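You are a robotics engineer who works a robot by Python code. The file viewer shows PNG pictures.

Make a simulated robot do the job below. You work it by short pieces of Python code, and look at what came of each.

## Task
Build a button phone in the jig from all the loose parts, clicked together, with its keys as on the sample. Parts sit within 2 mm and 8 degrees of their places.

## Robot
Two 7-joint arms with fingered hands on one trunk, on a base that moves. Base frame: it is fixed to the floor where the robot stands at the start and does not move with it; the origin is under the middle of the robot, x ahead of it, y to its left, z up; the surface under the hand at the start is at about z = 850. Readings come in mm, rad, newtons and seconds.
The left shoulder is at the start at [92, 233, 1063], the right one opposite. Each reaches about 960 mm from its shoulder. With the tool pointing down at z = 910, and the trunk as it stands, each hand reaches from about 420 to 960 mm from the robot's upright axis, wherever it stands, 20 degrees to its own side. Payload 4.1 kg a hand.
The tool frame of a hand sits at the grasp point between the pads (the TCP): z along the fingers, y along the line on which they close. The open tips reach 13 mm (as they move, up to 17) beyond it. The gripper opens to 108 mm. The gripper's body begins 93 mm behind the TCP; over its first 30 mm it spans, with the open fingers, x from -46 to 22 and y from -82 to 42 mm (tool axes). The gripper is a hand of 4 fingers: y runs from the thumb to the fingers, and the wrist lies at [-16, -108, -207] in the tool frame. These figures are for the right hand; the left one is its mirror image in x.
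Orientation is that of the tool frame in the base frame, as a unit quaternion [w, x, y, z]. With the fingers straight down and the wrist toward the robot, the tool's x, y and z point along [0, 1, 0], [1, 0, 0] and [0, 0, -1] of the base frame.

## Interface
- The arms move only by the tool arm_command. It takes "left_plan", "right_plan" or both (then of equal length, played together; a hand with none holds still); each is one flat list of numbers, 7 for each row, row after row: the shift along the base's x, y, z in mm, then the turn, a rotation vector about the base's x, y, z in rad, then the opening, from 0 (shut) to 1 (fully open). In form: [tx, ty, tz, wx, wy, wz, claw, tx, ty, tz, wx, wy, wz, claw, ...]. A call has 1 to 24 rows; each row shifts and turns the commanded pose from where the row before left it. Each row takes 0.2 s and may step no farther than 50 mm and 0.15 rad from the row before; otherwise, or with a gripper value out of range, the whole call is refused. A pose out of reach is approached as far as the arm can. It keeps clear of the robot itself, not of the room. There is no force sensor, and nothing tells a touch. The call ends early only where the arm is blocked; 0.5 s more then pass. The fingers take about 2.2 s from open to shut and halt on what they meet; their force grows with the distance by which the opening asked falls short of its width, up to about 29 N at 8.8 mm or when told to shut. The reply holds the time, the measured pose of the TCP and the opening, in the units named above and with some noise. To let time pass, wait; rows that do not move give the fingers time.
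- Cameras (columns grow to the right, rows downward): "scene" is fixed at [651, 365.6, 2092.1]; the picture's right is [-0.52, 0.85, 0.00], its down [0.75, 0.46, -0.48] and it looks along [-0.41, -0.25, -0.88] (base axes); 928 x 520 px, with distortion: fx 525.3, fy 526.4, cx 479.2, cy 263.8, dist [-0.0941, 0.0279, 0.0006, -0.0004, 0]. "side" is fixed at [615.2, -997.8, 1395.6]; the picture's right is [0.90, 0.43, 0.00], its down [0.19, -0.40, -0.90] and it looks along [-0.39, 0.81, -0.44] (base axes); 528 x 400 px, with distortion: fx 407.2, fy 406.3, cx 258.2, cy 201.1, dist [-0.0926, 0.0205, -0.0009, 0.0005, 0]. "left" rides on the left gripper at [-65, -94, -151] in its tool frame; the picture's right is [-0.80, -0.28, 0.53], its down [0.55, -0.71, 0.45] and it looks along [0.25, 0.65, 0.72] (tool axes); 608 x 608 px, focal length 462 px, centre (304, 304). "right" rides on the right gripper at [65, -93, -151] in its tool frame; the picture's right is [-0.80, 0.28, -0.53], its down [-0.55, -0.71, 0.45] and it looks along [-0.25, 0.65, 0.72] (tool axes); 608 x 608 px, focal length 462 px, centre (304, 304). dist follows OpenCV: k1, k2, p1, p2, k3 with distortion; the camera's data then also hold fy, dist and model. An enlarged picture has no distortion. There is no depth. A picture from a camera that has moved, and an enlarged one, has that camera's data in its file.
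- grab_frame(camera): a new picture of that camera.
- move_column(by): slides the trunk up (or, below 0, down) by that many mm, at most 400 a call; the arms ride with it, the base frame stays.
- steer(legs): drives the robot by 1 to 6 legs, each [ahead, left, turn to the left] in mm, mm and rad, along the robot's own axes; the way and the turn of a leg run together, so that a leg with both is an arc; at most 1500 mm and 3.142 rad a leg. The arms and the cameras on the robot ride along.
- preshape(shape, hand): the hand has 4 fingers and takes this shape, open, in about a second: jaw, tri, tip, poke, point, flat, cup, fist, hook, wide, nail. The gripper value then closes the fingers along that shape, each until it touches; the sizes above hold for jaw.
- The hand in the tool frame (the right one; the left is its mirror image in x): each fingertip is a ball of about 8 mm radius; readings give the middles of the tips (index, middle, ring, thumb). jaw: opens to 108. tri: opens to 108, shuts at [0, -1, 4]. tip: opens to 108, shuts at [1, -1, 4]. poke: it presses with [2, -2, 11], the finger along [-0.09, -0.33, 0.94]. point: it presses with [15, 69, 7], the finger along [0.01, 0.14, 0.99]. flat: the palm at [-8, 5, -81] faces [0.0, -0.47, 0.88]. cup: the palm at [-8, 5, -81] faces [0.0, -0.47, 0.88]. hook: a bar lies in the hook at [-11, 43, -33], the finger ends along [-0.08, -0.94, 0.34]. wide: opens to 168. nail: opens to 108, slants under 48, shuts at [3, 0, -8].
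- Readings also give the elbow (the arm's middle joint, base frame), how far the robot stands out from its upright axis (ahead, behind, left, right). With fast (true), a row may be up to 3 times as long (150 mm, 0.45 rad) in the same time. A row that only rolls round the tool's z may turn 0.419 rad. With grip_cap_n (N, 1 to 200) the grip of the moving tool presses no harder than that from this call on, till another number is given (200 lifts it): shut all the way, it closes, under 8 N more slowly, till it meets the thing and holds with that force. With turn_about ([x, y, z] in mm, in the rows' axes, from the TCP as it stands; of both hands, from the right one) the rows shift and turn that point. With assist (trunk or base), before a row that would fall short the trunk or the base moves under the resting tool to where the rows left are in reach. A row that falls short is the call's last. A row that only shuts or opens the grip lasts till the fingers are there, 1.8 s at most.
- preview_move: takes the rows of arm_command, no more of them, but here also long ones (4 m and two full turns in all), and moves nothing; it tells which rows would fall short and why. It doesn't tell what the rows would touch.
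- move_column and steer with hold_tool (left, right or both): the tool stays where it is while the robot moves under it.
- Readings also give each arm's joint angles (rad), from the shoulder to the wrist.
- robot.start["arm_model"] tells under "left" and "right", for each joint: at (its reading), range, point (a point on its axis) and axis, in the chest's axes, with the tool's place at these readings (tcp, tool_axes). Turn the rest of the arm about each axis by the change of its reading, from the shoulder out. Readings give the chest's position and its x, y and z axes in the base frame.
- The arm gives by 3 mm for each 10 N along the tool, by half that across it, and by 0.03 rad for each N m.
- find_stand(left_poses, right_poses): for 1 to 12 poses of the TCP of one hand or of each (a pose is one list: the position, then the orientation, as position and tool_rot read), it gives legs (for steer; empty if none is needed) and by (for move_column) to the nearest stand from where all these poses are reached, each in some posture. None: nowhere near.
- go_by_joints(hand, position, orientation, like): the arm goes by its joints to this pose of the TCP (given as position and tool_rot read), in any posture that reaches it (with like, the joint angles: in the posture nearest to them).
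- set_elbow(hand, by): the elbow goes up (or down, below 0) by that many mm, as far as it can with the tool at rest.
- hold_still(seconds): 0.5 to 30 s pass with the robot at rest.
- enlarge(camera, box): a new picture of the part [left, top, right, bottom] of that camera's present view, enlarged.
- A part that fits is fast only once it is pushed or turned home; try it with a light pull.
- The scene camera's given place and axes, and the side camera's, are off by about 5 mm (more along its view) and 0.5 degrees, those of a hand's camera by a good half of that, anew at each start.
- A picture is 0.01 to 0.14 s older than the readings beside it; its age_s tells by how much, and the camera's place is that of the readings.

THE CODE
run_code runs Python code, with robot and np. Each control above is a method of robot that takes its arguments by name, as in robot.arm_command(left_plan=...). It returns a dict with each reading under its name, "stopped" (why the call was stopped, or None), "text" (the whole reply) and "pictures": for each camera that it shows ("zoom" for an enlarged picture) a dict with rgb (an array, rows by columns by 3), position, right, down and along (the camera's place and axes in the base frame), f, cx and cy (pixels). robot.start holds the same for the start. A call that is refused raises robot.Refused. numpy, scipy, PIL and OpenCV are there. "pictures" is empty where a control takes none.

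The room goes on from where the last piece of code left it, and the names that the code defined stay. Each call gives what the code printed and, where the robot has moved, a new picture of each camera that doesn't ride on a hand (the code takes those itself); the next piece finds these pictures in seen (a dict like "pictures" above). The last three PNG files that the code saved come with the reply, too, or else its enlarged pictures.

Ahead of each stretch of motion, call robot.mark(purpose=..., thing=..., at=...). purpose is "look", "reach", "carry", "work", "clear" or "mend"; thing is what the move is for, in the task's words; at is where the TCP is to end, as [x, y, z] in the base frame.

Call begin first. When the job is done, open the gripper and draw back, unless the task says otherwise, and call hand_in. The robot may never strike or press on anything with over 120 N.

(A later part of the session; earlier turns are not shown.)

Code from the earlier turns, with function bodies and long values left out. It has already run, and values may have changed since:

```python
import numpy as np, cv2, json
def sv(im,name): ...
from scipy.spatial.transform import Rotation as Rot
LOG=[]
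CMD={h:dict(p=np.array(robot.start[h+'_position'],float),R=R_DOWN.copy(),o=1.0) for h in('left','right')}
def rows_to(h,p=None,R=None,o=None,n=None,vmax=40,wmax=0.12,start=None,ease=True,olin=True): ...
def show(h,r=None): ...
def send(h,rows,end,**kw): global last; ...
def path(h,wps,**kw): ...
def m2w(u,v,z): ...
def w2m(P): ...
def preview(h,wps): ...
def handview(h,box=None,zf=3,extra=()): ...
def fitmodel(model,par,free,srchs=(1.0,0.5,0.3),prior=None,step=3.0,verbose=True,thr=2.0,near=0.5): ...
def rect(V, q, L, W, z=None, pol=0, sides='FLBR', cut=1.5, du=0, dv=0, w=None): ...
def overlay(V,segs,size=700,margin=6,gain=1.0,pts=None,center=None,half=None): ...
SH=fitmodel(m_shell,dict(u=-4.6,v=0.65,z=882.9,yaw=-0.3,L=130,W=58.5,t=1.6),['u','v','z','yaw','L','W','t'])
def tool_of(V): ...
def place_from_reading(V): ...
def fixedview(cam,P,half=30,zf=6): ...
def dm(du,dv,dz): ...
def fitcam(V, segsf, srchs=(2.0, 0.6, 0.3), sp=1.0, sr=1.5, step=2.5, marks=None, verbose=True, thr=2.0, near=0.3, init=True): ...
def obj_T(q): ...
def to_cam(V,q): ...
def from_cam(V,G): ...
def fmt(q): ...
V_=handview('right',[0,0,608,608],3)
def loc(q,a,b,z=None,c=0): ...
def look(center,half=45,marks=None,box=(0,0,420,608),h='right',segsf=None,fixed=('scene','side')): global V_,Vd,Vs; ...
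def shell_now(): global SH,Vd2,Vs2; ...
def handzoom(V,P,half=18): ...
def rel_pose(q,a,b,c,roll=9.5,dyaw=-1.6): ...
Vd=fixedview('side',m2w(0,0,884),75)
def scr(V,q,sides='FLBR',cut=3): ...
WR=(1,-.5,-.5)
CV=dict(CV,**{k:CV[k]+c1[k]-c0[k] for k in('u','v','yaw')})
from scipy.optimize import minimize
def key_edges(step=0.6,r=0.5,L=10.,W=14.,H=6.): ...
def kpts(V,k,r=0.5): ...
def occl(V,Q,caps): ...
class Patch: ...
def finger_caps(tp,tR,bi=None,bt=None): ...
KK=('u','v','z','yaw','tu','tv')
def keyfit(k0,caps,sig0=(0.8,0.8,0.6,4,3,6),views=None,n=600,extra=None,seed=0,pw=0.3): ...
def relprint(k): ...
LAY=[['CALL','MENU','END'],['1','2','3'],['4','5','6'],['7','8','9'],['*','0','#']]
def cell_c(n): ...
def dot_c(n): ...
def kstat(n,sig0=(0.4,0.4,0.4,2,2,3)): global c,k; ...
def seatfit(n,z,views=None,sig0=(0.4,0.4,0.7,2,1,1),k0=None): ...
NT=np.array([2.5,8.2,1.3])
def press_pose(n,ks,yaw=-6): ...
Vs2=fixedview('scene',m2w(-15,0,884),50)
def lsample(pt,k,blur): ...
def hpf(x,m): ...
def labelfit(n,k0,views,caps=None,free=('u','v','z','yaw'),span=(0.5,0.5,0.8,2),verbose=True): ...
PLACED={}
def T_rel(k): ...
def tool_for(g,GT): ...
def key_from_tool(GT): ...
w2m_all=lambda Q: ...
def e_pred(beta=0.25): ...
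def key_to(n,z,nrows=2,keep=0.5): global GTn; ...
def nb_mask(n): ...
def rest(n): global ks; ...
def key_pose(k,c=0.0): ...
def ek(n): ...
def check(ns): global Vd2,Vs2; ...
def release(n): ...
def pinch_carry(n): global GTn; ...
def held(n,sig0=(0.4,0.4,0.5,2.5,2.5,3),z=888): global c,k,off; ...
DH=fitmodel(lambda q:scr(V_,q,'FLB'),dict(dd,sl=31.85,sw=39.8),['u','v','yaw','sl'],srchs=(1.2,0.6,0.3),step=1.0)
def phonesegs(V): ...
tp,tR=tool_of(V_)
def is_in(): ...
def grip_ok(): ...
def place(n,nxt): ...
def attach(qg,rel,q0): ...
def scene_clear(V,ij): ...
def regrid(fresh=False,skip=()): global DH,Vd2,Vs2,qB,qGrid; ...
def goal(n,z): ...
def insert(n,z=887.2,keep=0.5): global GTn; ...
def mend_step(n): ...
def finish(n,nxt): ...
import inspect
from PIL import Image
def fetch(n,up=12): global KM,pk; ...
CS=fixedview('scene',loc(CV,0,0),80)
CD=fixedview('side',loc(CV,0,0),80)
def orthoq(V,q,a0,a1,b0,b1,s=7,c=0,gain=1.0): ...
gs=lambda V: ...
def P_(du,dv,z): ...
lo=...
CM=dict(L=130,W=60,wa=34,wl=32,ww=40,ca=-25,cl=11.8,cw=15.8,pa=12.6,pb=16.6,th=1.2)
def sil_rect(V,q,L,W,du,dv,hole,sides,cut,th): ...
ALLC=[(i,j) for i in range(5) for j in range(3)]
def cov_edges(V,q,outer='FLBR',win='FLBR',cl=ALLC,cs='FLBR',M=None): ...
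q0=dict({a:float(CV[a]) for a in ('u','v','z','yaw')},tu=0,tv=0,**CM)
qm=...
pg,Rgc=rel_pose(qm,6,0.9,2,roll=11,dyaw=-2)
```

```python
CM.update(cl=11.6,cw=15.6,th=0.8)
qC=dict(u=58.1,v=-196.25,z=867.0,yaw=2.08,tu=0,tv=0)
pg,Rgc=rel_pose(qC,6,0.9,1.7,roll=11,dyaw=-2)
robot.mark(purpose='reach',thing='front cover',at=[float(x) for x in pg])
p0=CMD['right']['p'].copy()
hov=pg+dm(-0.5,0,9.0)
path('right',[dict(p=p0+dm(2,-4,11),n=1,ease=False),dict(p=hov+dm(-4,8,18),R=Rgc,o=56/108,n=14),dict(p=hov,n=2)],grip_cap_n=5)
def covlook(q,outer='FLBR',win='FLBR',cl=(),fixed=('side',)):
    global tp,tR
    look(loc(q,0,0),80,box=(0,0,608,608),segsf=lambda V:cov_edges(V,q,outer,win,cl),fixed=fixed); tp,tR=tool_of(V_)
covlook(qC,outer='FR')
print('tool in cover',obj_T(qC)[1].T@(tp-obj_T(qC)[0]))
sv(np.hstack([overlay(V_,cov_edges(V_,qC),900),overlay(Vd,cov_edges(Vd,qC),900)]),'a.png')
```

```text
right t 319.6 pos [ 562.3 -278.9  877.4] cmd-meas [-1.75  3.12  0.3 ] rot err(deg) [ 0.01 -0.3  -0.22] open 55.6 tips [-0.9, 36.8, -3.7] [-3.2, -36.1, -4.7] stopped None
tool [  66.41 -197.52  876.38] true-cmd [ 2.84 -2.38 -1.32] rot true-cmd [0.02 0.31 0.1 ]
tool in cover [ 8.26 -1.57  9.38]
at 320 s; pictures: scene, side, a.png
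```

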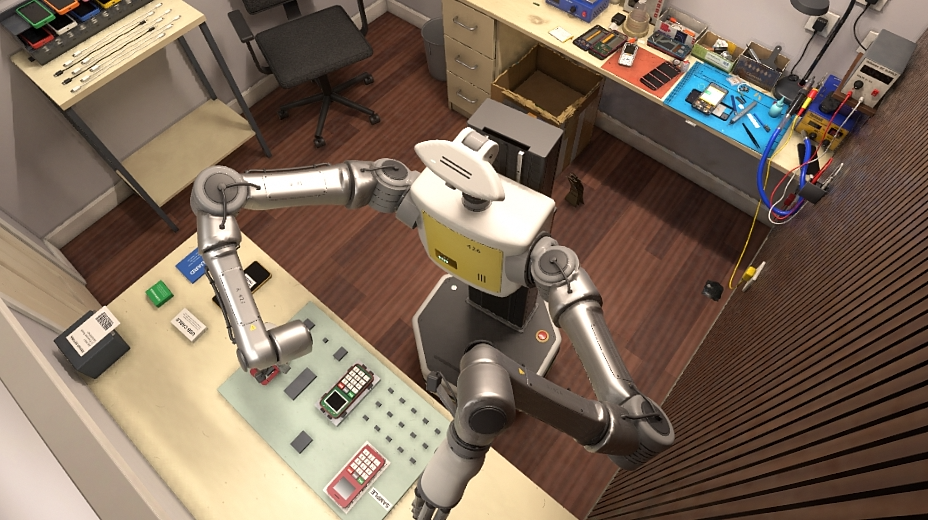

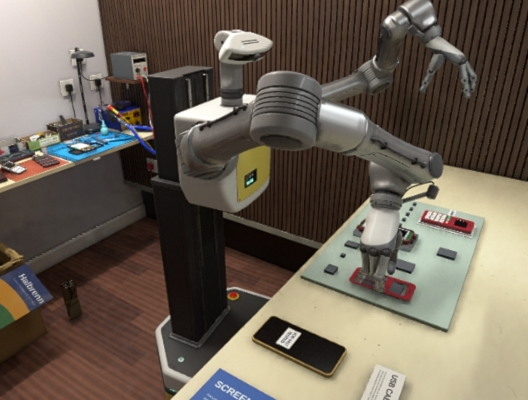

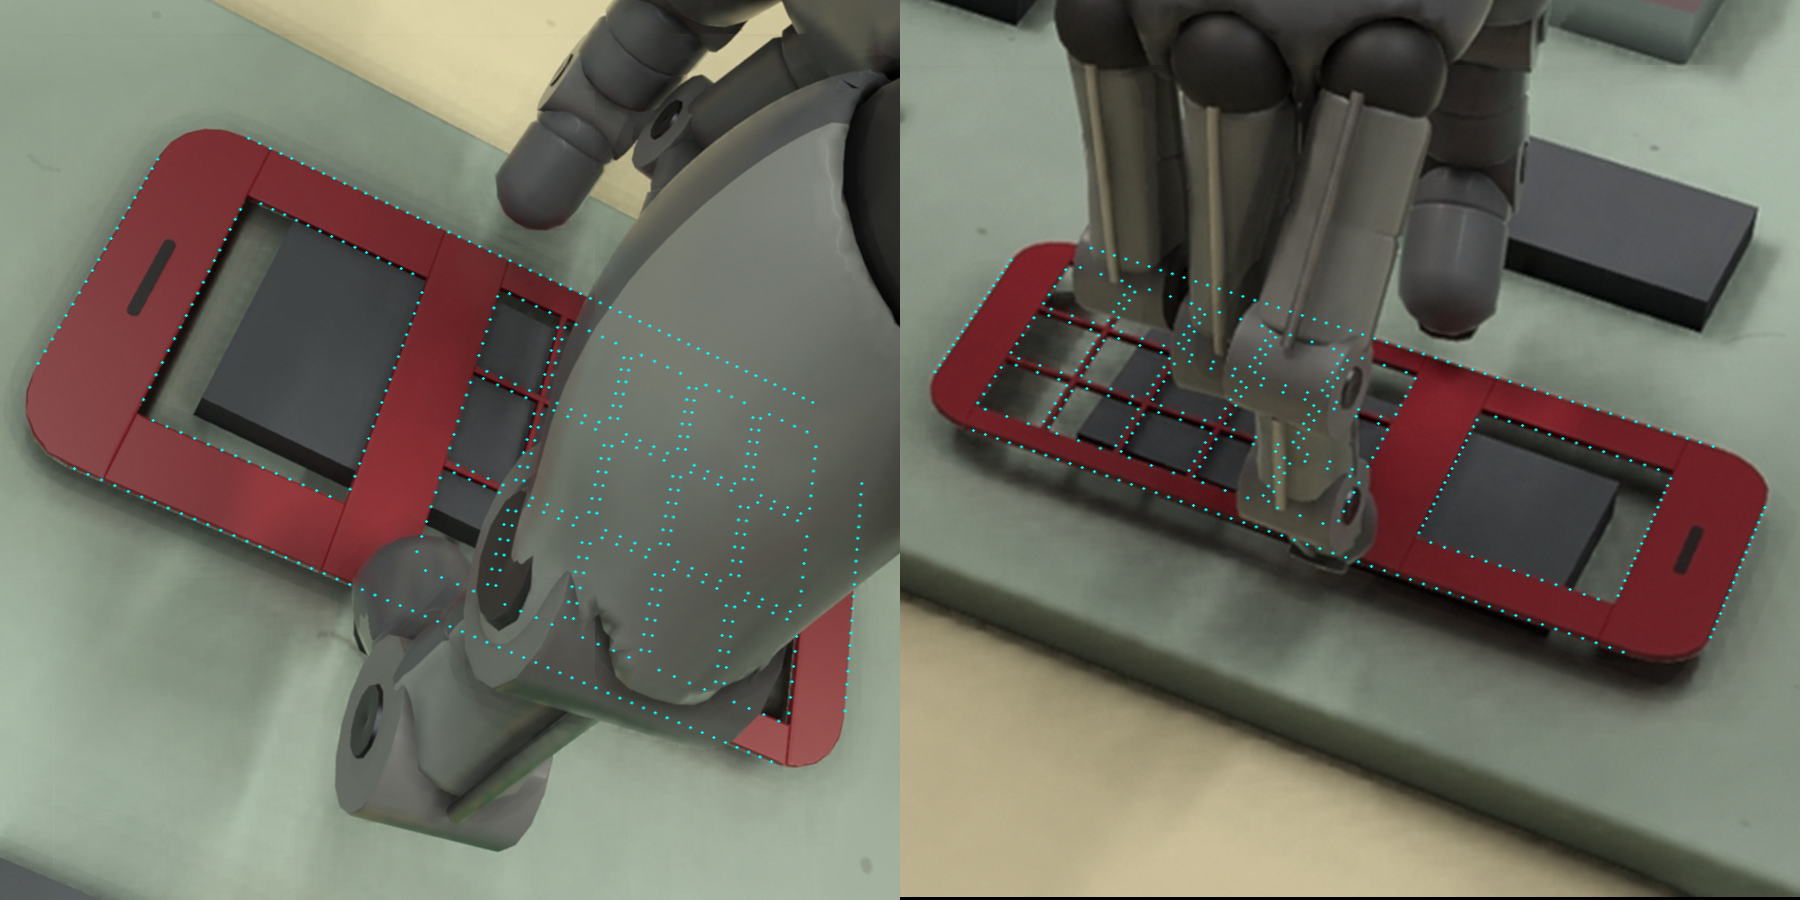

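```python
im2=check([n for row in LAY for n in row]); sv(im2,'a.png')
shell_now()
DHn=fitmodel(lambda q:scr(Vs2,q,'FLBR'),dict(DH),['u','v','yaw'],srchs=(1.0,0.5,0.3)); print(fmt(DH),'->',fmt(DHn))
KP=np.array([[PLACED[n]['u'],PLACED[n]['v'],PLACED[n]['yaw']] for row in LAY for n in row])
from scipy.optimize import linprog
def margins(q,KP=KP):
    out=[]; c,s=np.cos(np.radians(q['yaw'])),np.sin(np.radians(q['yaw']))
    for idx,(i,j) in enumerate(ALLC):
        ku,kv,ky=KP[idx]; a=c*(ku-q['u'])+s*(kv-q['v'])-(-25+12.6*(2-i)); b=-s*(ku-q['u'])+c*(kv-q['v'])-16.6*(1-j); dy=np.radians(abs(ky-q['yaw']))
        out.append((0.8-7*dy-a,0.8-7*dy+a,0.8-5*dy-b,0.8-5*dy+b))
    return np.array(out)
r_=minimize(lambda x:-margins(dict(u=x[0],v=x[1],yaw=x[2])).min(),[0,0,0.7],method='Nelder-Mead',options=dict(initial_simplex=np.array([[0,0,.7],[.3,0,.7],[0,.3,.7],[0,0,1.]])))
print(r_.x,-r_.fun); qo=dict(u=r_.x[0],v=r_.x[1],yaw=r_.x[2]); print(margins(qo).min(0))
print('at shell',margins(SH).min(0))
```

```text
label CALL u -0.16 v 16.53 z 884.98 yaw -1.63 tu 0.00 tv 0.00 [ 0.99 -0.04] [2835, 2835] - cell [ 0.35 -0.2 ]
label MENU u 0.19 v -0.44 z 884.44 yaw 1.03 tu 0.00 tv 0.00 [0.99 0.19] [2835, 2835] - cell [ 0.43 -0.57]
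label END u 0.50 v -16.57 z 886.08 yaw 0.96 tu 0.00 tv 0.00 [0.99 0.02] [2835, 2835] - cell [ 0.47 -0.1 ]
label 1 u -12.51 v 16.87 z 886.99 yaw 0.93 tu 0.00 tv 0.00 [ 0.99 -0.03] [2835, 2835] - cell [0.6  0.35]
label 2 u -12.53 v -0.22 z 884.49 yaw 2.06 tu 0.00 tv 0.00 [0.99 0.05] [2835, 2835] - cell [ 0.31 -0.14]
label 3 u -12.36 v -17.14 z 884.44 yaw 1.78 tu 0.00 tv 0.00 [0.99 0.06] [2835, 2835] - cell [ 0.21 -0.47]
label 4 u -25.23 v 16.64 z 886.30 yaw -1.60 tu 0.00 tv 0.00 [0.99 0.06] [2835, 2835] - cell [0.47 0.32]
label 5 u -25.15 v -0.94 z 884.23 yaw 2.99 tu 0.00 tv 0.00 [0.99 0.11] [2835, 2835] - cell [ 0.29 -0.66]
label 6 u -24.68 v -16.90 z 886.03 yaw 1.40 tu 0.00 tv 0.00 [1.   0.01] [2835, 2835] - cell [ 0.49 -0.02]
label 7 u -37.84 v 16.22 z 885.84 yaw 0.04 tu 0.00 tv 0.00 [ 1.   -0.01] [2835, 2835] - cell [0.47 0.1 ]
label 8 u -37.52 v -0.58 z 885.59 yaw 1.38 tu 0.00 tv 0.00 [1.   0.03] [2835, 2835] - cell [ 0.52 -0.1 ]
label 9 u -37.37 v -17.88 z 883.82 yaw 1.91 tu 0.00 tv 0.00 [0.99 0.1 ] [2835, 2835] - cell [ 0.4 -0.8]
label * u -50.65 v 16.30 z 886.03 yaw 0.95 tu 0.00 tv 0.00 [0.99 0.03] [2835, 2835] - cell [0.25 0.39]
label 0 u -50.70 v -0.60 z 885.31 yaw 1.91 tu 0.00 tv 0.00 [0.99 0.18] [2835, 2835] - cell [-0.07  0.08]
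label # u -50.32 v -17.39 z 885.40 yaw 1.69 tu 0.00 tv 0.00 [0.99 0.86] [2835, 2835] - cell [ 0.05 -0.11]
{'u': -0.26, 'v': -0.21, 'yaw': 0.0} | edges 12:-0.01/0.03 - 11:-0.10/0.03 11:0.03/0.01 35:0.06/0.02 32:-0.01/0.01 35:0.04/0.01
{'u': 33.56, 'v': 0.07, 'yaw': -0.16} | edges - - - -
u 33.56 v 0.07 z 882.70 yaw -0.16 tu 0.00 tv 0.00 -> u 33.56 v 0.07 z 882.70 yaw -0.16 tu 0.00 tv 0.00
[-0.05  0.13  1.22] 0.11060218754934625
[0.28 0.26 0.11 0.11]
at shell [ 0.05  0.33  0.24 -0.43]
at 320 s; pictures: a.png
```

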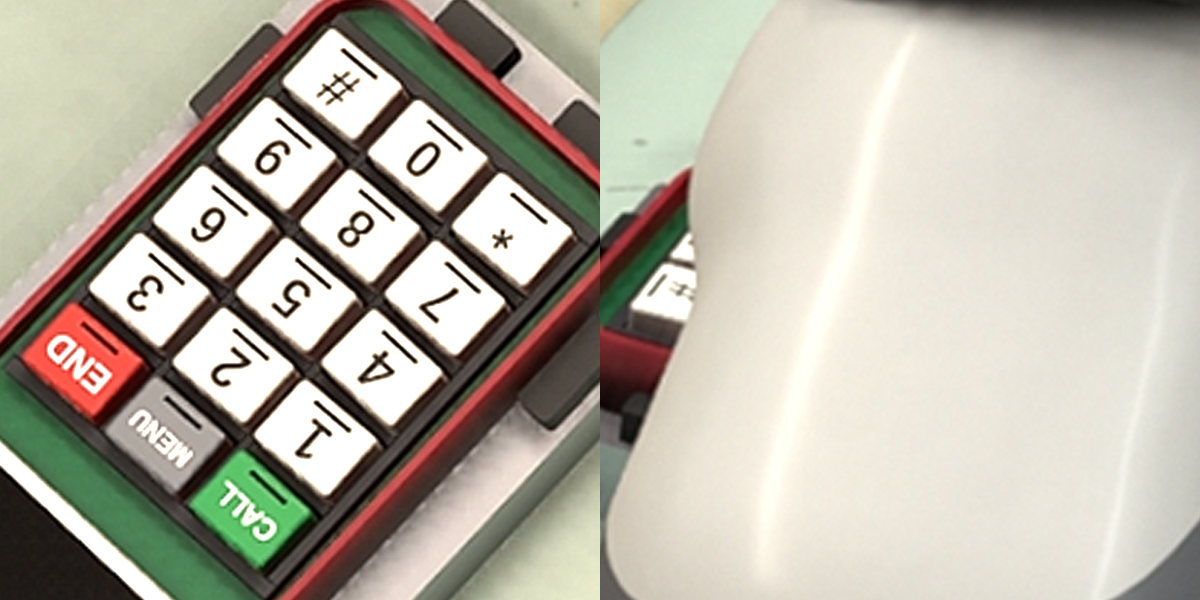

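```python
Vk=fixedview('scene',m2w(-25,0,885),45)
for row in LAY:
    for n in row:
        PLACED[n]=labelfit(n,dict({a:PLACED[n][a] for a in KK},z=885.37),(Vk,),None,free=('u','v','yaw'),span=(0.4,0.4,1.5))
KP=np.array([[PLACED[n]['u'],PLACED[n]['v'],PLACED[n]['yaw']] for row in LAY for n in row])
r_=minimize(lambda x:-margins(dict(u=x[0],v=x[1],yaw=x[2]),KP).min(),[0,0,0.7],method='Nelder-Mead',options=dict(initial_simplex=np.array([[0,0,.7],[.3,0,.7],[0,.3,.7],[0,0,1.]])))
print(r_.x,-r_.fun); qo=dict(u=r_.x[0],v=r_.x[1],yaw=r_.x[2]); print(margins(qo,KP).min(0))
print('at shell',margins(SH,KP).min(0))
for yw in (0,0.3,0.6,0.9):
    r2=minimize(lambda x:-np.minimum(margins(dict(u=x[0],v=x[1],yaw=yw),KP).min(0),9).min()-0.01*margins(dict(u=x[0],v=x[1],yaw=yw),KP).min(0)[:2].min(),[0,0],method='Nelder-Mead',options=dict(initial_simplex=np.array([[0,0],[.3,0],[0,.3]]))); print(yw,r2.x,margins(dict(u=r2.x[0],v=r2.x[1],yaw=yw),KP).min(0))
print({k_:v for k_,v in DH.items() if k_!='_res'})
sv(overlay(Vs2,scr(Vs2,DH,'FLBR')+rect(Vs2,dict(SH,z=882.8),129.5,59.3),1100,gain=1.2),'a.png')
```

```text
label CALL u -0.19 v 16.63 z 885.37 yaw -1.14 tu 0.00 tv 0.00 [0.99] [2835] - cell [ 0.31 -0.1 ]
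label MENU u 0.24 v -0.11 z 885.37 yaw 1.08 tu 0.00 tv 0.00 [0.99] [2835] - cell [ 0.48 -0.23]
label END u 0.45 v -16.88 z 885.37 yaw 1.49 tu 0.00 tv 0.00 [0.99] [2835] - cell [ 0.42 -0.41]
label 1 u -12.62 v 16.25 z 885.37 yaw 1.24 tu 0.00 tv 0.00 [1.] [2835] - cell [ 0.49 -0.27]
label 2 u -12.53 v 0.08 z 885.37 yaw 1.21 tu 0.00 tv 0.00 [1.] [2835] - cell [0.3  0.16]
label 3 u -12.32 v -16.80 z 885.37 yaw 1.10 tu 0.00 tv 0.00 [1.] [2835] - cell [ 0.25 -0.13]
label 4 u -25.35 v 16.25 z 885.37 yaw -1.18 tu 0.00 tv 0.00 [0.99] [2835] - cell [ 0.35 -0.07]
label 5 u -25.07 v -0.50 z 885.37 yaw 1.35 tu 0.00 tv 0.00 [1.] [2835] - cell [ 0.37 -0.22]
label 6 u -24.77 v -17.18 z 885.37 yaw 1.53 tu 0.00 tv 0.00 [1.] [2835] - cell [ 0.4 -0.3]
label 7 u -37.91 v 16.02 z 885.37 yaw -0.19 tu 0.00 tv 0.00 [1.] [2835] - cell [ 0.39 -0.1 ]
label 8 u -37.55 v -0.67 z 885.37 yaw 1.03 tu 0.00 tv 0.00 [1.] [2835] - cell [ 0.48 -0.19]
label 9 u -37.28 v -17.29 z 885.37 yaw 0.75 tu 0.00 tv 0.00 [1.] [2835] - cell [ 0.49 -0.21]
label * u -50.76 v 16.03 z 885.37 yaw 0.88 tu 0.00 tv 0.00 [0.99] [2835] - cell [0.14 0.11]
label 0 u -50.72 v -0.59 z 885.37 yaw 0.80 tu 0.00 tv 0.00 [1.] [2835] - cell [-0.09  0.09]
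label # u -50.34 v -17.41 z 885.37 yaw 1.52 tu 0.00 tv 0.00 [0.99] [2835] - cell [ 0.03 -0.13]
[-0.21 -0.03  0.77] 0.47996385543783604
[0.48 0.48 0.49 0.48]
at shell [0.1  0.4  0.4  0.07]
0 [-0.12 -0.38] [0.25 0.25 0.24 0.24]
0.3 [-0.14 -0.22] [0.35 0.35 0.36 0.37]
0.6 [-0.18 -0.09] [0.43 0.43 0.45 0.48]
0.9 [-0.19 -0.04] [0.45 0.45 0.46 0.5 ]
{'u': np.float64(33.55685992292166), 'v': np.float64(0.07246582802120738), 'z': 882.7, 'yaw': -0.15820199510508626, 'tu': 0, 'tv': 0, 'sl': 31.714562574014842, 'sw': 39.8}
at 320 s; pictures: a.png
```

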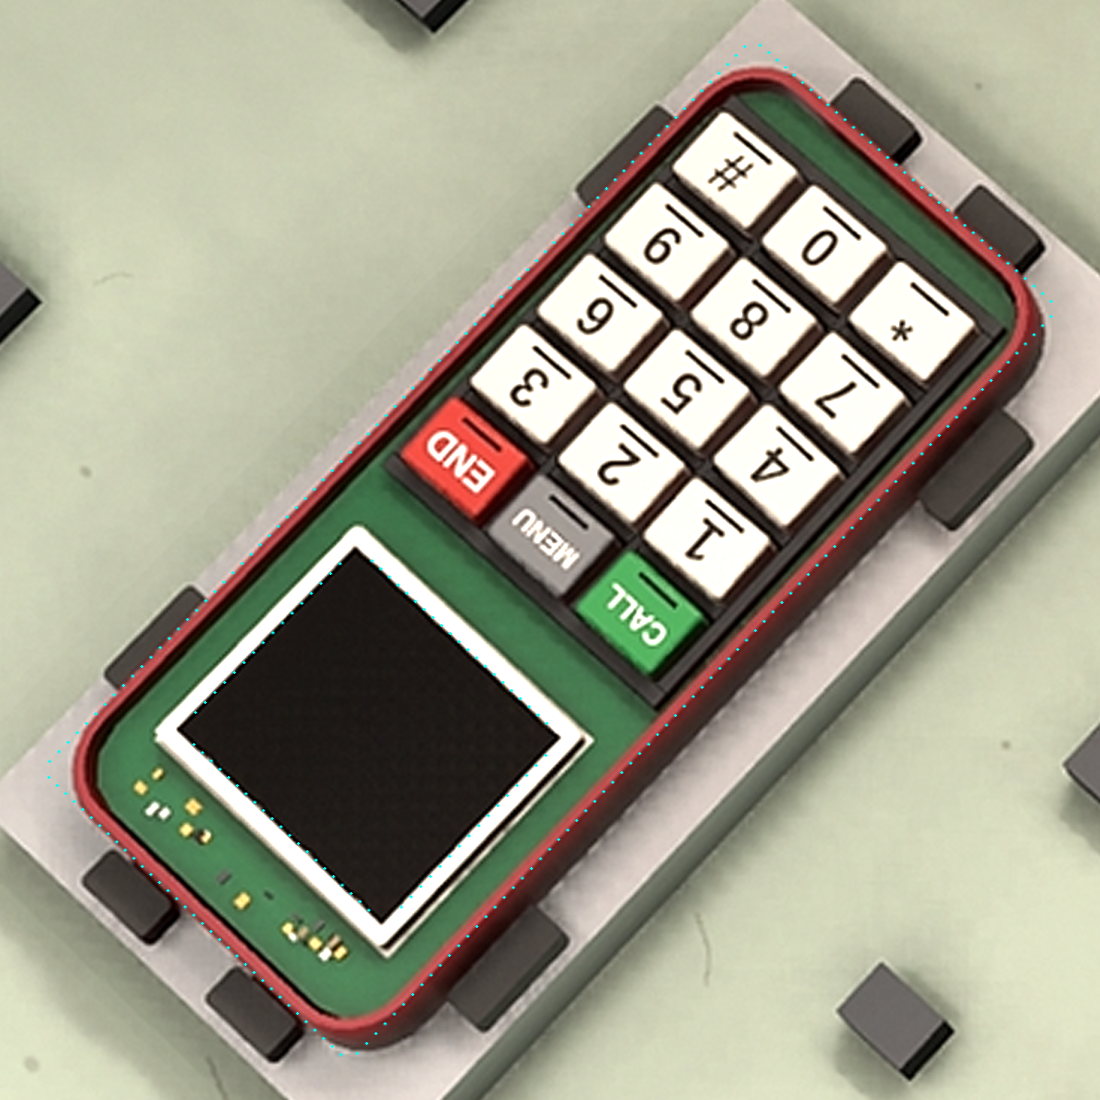

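```python
qGoal=dict(u=-0.17,v=-0.13,yaw=0.5,tu=0,tv=0)
def seg_(V,q,A,B,n,hole,th=None):
    th=CM['th'] if th is None else th
    p,R=obj_T(q); n=R@np.array([n[0],n[1],0.]); A=p+R@np.array([A[0],A[1],0.]); B=p+R@np.array([B[0],B[1],0.])
    if n@(V.p-(A+B)/2)>0: A=A-th*R[:,2]; B=B-th*R[:,2]
    return (V,A,B,-1 if hole else 1,WR)
def cov_hand(V,q,outer=True):
    S=[]
    if outer: S+=[seg_(V,q,(65,-19),(65,19),(1,0),0),seg_(V,q,(54,30),(20,30),(0,1),0),seg_(V,q,(16,-30),(54,-30),(0,-1),0),seg_(V,q,(-65,19),(-65,6),(-1,0),0)]
    S+=sil_rect(V,q,32,40,34,0,True,'FLBR',2.5,CM['th'])
    for j in (1,2): S+=sil_rect(V,q,11.6,15.6,0.2,16.6*(1-j),True,'F',2,CM['th'])
    return S
fitcam(V_,lambda V:cov_hand(V,qC),srchs=(1,0.5,0.3),init=False); tp,tR=tool_of(V_)
def incov(q):
    p,R=obj_T(q); e=R.T@(tp-p); Rn=rel_pose(q,0,0,0,roll=11,dyaw=-2)[1]; print('tool in cover',e,'rot off',np.degrees(Rot.from_matrix(tR@Rn.T).as_rotvec())); return e
e=incov(qC)
pg,Rgc=rel_pose(qC,7.8,0.9,2.5,roll=11,dyaw=-2)
d=pg-tp; p0=CMD['right']['p'].copy(); print(w2m(pg)-w2m(tp))
path('right',[dict(p=p0+d*[1,1,0.15],R=Rgc@tR.T@V_.cmd['R'],n=1),dict(p=p0+d,n=2)],grip_cap_n=5)
def covlook(q,fixed=('side',)):
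    global tp,tR
    look(loc(q,0,0),80,box=(0,0,608,608),segsf=lambda V:cov_hand(V,q),fixed=fixed); tp,tR=tool_of(V_)
covlook(qC); incov(qC)
qs=fitmodel(lambda q:cov_edges(Vd,q,'FB','FLBR',[(4,0),(4,1),(4,2),(3,2)]),qC,['u','v','yaw'],srchs=(1,0.5,0.3),verbose=False); print('side fit',fmt(qs))
sv(np.hstack([overlay(V_,cov_hand(V_,qC),900,center=loc(qC,8,0),half=55,gain=1.3),overlay(Vd,cov_edges(Vd,qC,cl=[]),900,center=loc(qC,8,0),half=35,gain=1.3)]),'a.png')
```

```text
true-read [ 0.73  0.47 -0.86 -0.43 -0.41 -0.86] tool(m) [  66.4  -197.39  876.54] | edges 15:-0.01 13:0.08 15:0.06 5:-0.01 14:0.01 10:-0.11 13:-0.01 10:-0.22 4:0.00 4:-0.00 | marks 
tool in cover [ 8.25 -1.44  9.54] rot off [-0.03  0.28  0.17]
[-0.54  2.33 -7.04]
right t 320.6 pos [ 561.3 -276.2  869.2] cmd-meas [-0.94  2.8   1.46] rot err(deg) [ 0.15 -0.    0.09] open 55.6 tips [-0.9, 36.8, -3.7] [-3.2, -36.1, -4.7] stopped None
tool [  64.16 -194.31  869.15] true-cmd [ 1.14 -1.5  -1.5 ] rot true-cmd [-0.22  0.02 -0.09]
tool in cover [6.13 1.72 2.15] rot off [-0.18 -0.25 -0.25]
side fit u 58.03 v -196.09 z 867.00 yaw 2.24 tu 0.00 tv 0.00
at 321 s; pictures: scene, side, a.png
```

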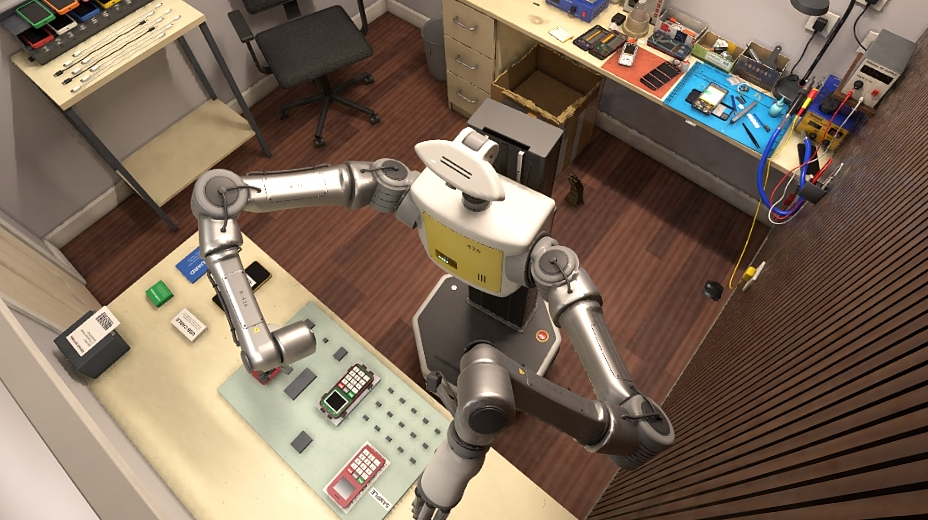

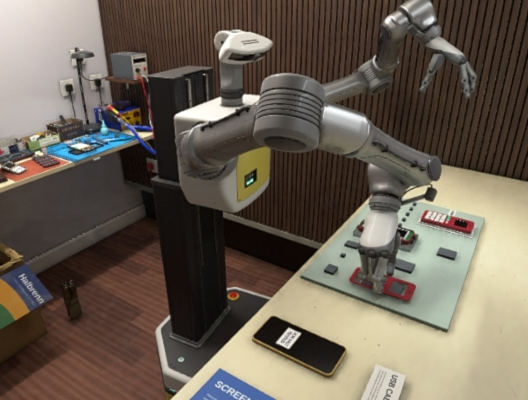

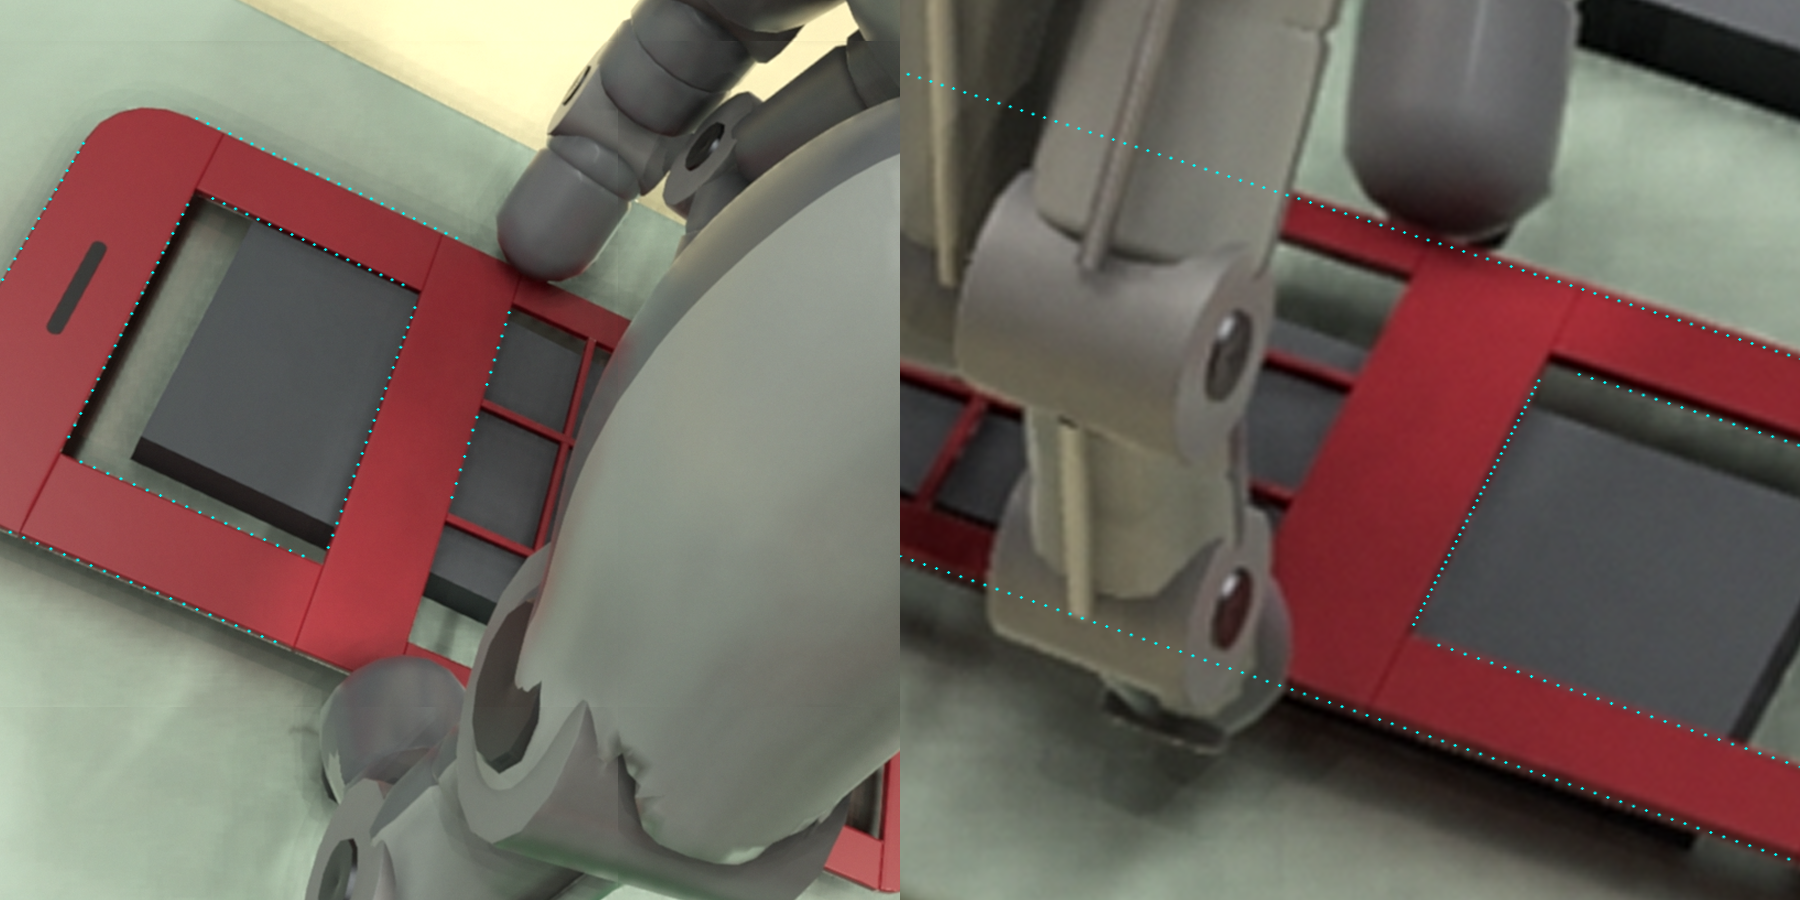

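```python
p0=CMD['right']['p'].copy()
path('right',[dict(p=p0+dm(0,-0.8,-0.35),o=51.5/108,n=1),dict(o=47.0/108,n=1,olin=False),dict(n=1)],grip_cap_n=5)
def covheld(q0,free=('u','v','z','yaw','tu','tv'),srchs=(1.5,0.6,0.3),side=True):
    m=lambda q:cov_hand(V_,q)+(cov_edges(Vd,q,'FB','FLBR',[(4,0),(4,1),(4,2),(3,2)]) if side else [])
    q=fitmodel(m,q0,list(free),srchs=srchs,verbose=False); print('cover',fmt(q),'res %.2f'%np.std(np.concatenate(q['_res'])),[len(a) for a in q['_res']]); return q
covlook(qC)
qs=fitmodel(lambda q:cov_edges(Vd,q,'FB','FLBR',[(4,0),(4,1),(4,2),(3,2)]),qC,['u','v','yaw'],srchs=(1.5,0.5,0.3),verbose=False); print('side fit',fmt(qs)); incov(qC)
sv(np.hstack([overlay(V_,cov_hand(V_,qC),900,center=loc(qC,8,0),half=55,gain=1.3),overlay(Vd,cov_edges(Vd,qC,cl=[]),900,center=loc(qC,0,0),half=70,gain=1.3)]),'a.png')
```

```text
right t 321.8 pos [ 562.2 -277.8  870.8] cmd-meas [-1.96  3.61 -0.49] rot err(deg) [ 0.15 -0.    0.09] open 53.3 tips [0.2, 32.1, -5.7] [-1.8, -33.2, -5.7] stopped None
tool [  64.87 -195.33  870.11] true-cmd [ 1.85 -1.72 -0.2 ] rot true-cmd [-0.22  0.03 -0.06]
side fit u 58.25 v -196.06 z 867.00 yaw 2.07 tu 0.00 tv 0.00
tool in cover [6.8  0.68 3.11] rot off [-0.19 -0.25 -0.22]
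at 322 s; pictures: scene, side, a.png
```

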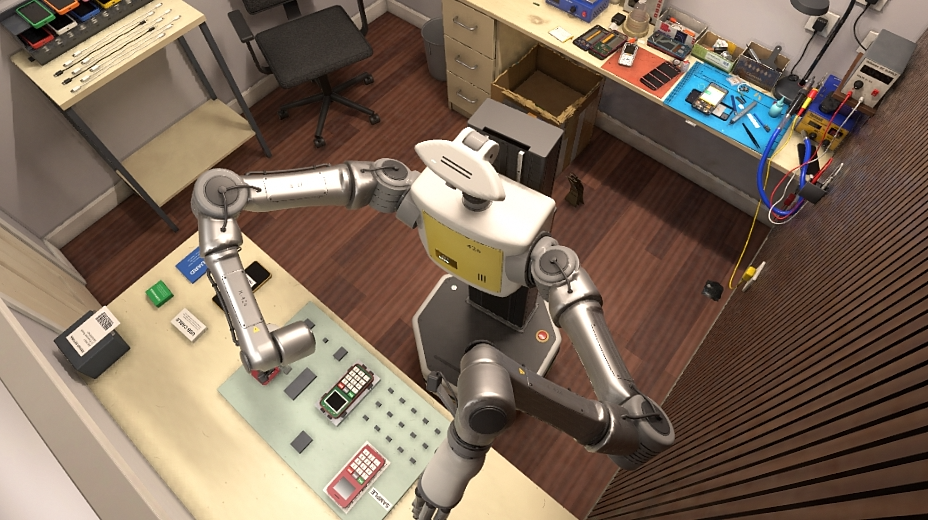

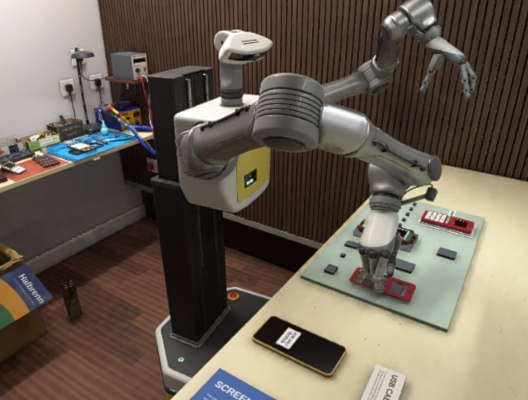

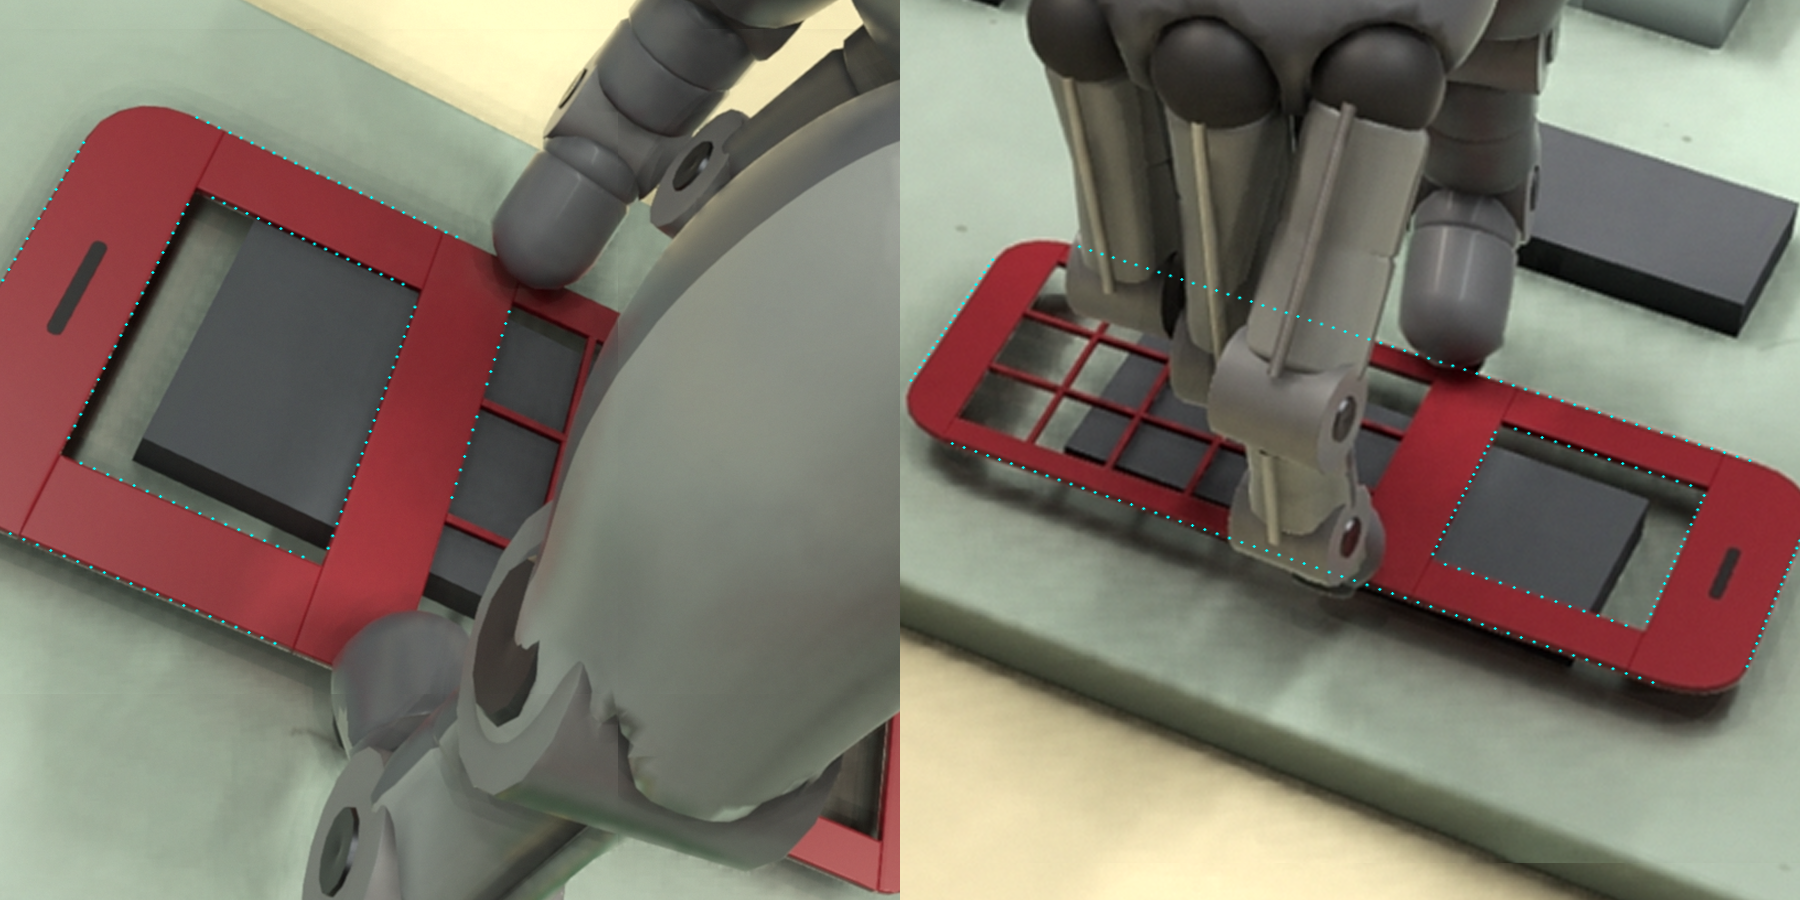

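```python
Pi=loc(qC,7,-30); Pt=loc(qC,7,30)
Va=fixedview('side',Pi,14); Vb=fixedview('side',Pt,14); handzoom(V_,Pi,14); handzoom(V_,Pt,14)
eg=lambda V,b:[(V,loc(qC,-6,b,c=c_),loc(qC,20,b,c=c_),0) for c_ in (0,-1.2)]
top=np.hstack([overlay(V,[],450,center=P,half=11,gain=g) for V,P,g in ((Va,Pi,2.2),(Vb,Pt,2.2),(V_,Pi,2),(V_,Pt,2))])
bot=np.hstack([overlay(V,eg(V,b),450,center=P,half=11,gain=g) for V,P,g,b in ((Va,Pi,2.2,-30),(Vb,Pt,2.2,30),(V_,Pi,2,-30),(V_,Pt,2,30))])
sv(np.vstack([top,bot]),'a.png')
```

```text
at 322 s; pictures: a.png
```

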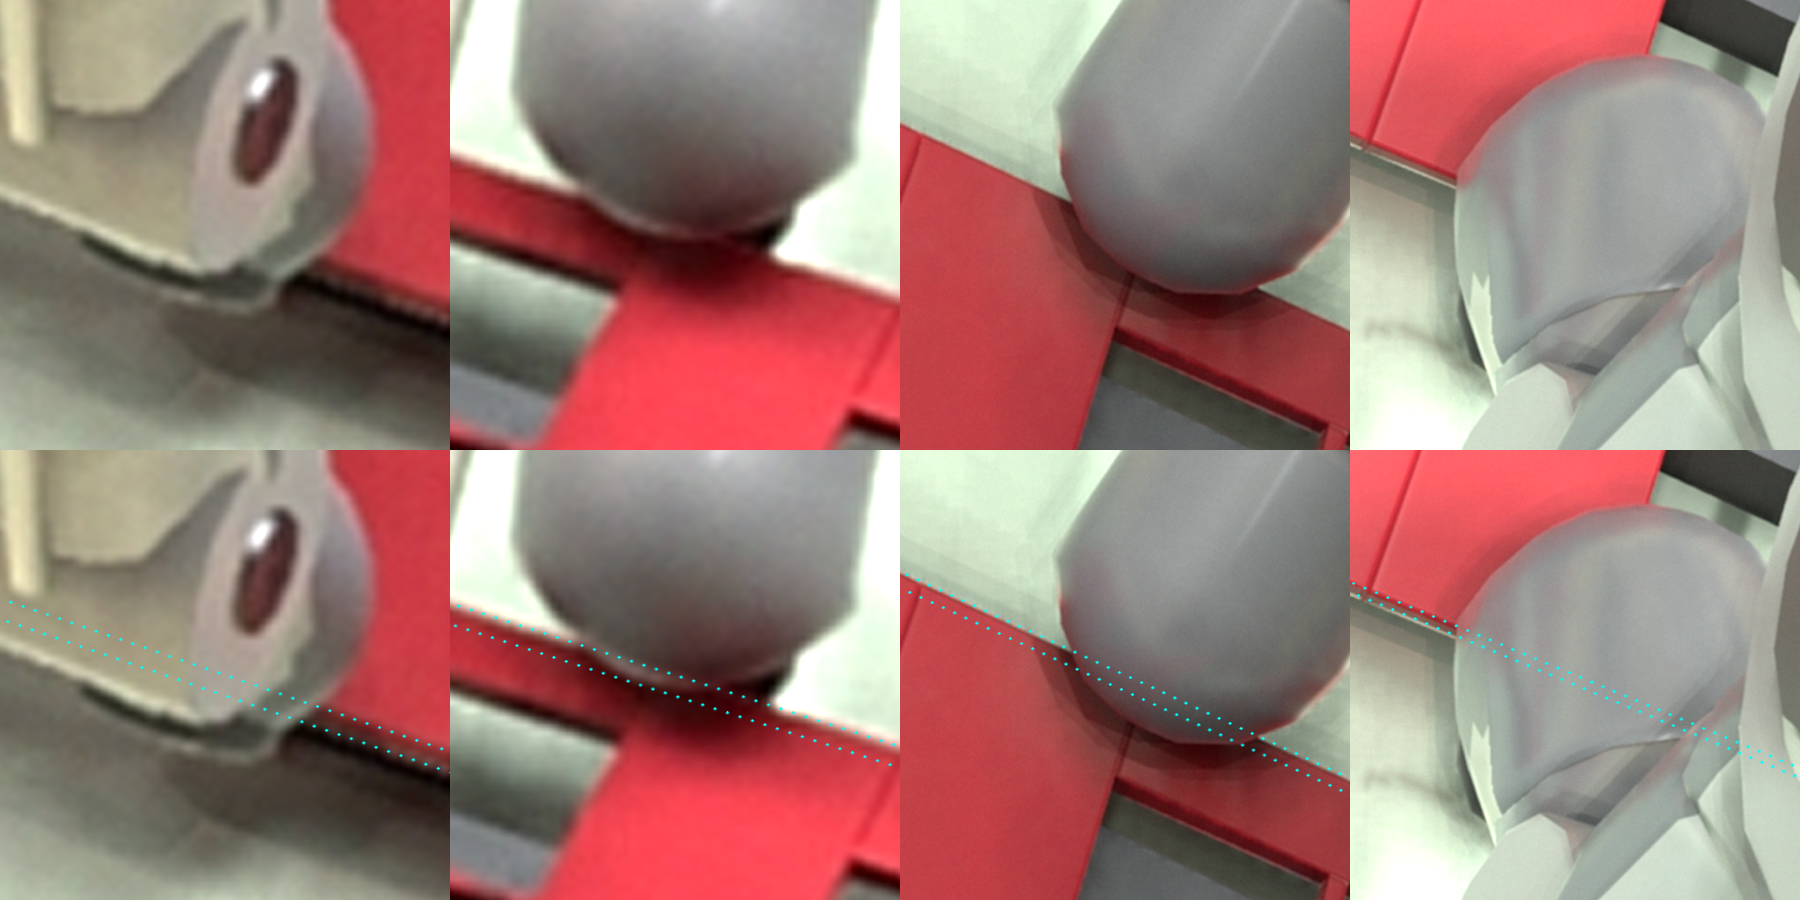

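```python
pgoal,Rgoal=rel_pose(dict(qGoal,z=885.3),6.8,0.7,3,roll=11,dyaw=-2)
robot.mark(purpose='carry',thing='front cover',at=[float(x) for x in pgoal])
G0=to_cam(V_,qC); p0=CMD['right']['p'].copy()
path('right',[dict(p=p0+[0,0,2.5],n=1,ease=False),dict(p=p0+[0,0,6.5],n=1,ease=False)],grip_cap_n=5)
V_=handview('right',[0,0,608,608],3); place_from_reading(V_); Vd=fixedview('side',loc(qC,0,0),80)
q1=from_cam(V_,G0); print('rigid',fmt(q1))
qh=covheld(q1,side=False); G1=to_cam(V_,qh)
tp,tR=tool_of(V_); incov(qh)
qs=fitmodel(lambda q:cov_edges(Vd,q,'FB','FLBR',[(4,0),(4,1),(4,2),(3,2)]),qh,['u','z','tu'],srchs=(1.5,0.5,0.3),verbose=False); print('side fit',fmt(qs))
sv(np.hstack([overlay(V_,cov_hand(V_,qh),900,gain=1.3),overlay(Vd,cov_edges(Vd,qs,cl=[]),900,center=loc(qC,0,0),half=70,gain=1.3)]),'a.png')
```

```text
right t 322.5 pos [ 560.9 -277.3  875.5] cmd-meas [-0.66  3.11  1.31] rot err(deg) [ 0.05  0.01 -0.04] open 53.3 tips [0.2, 32.1, -5.7] [-2.4, -31.9, -6.6] stopped None
rigid u 57.35 v -197.51 z 872.38 yaw 2.17 tu 0.02 tv 0.18
cover u 57.33 v -198.02 z 872.64 yaw 1.94 tu -0.68 tv 1.41 res 0.04 [12, 11, 12, 4, 11, 8, 11, 7, 3, 3]
tool in cover [6.8  1.28 2.91] rot off [-1.49 -0.8   0.01]
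side fit u 57.44 v -198.02 z 873.18 yaw 1.94 tu -0.68 tv 1.41
at 323 s; pictures: scene, side, a.png
```

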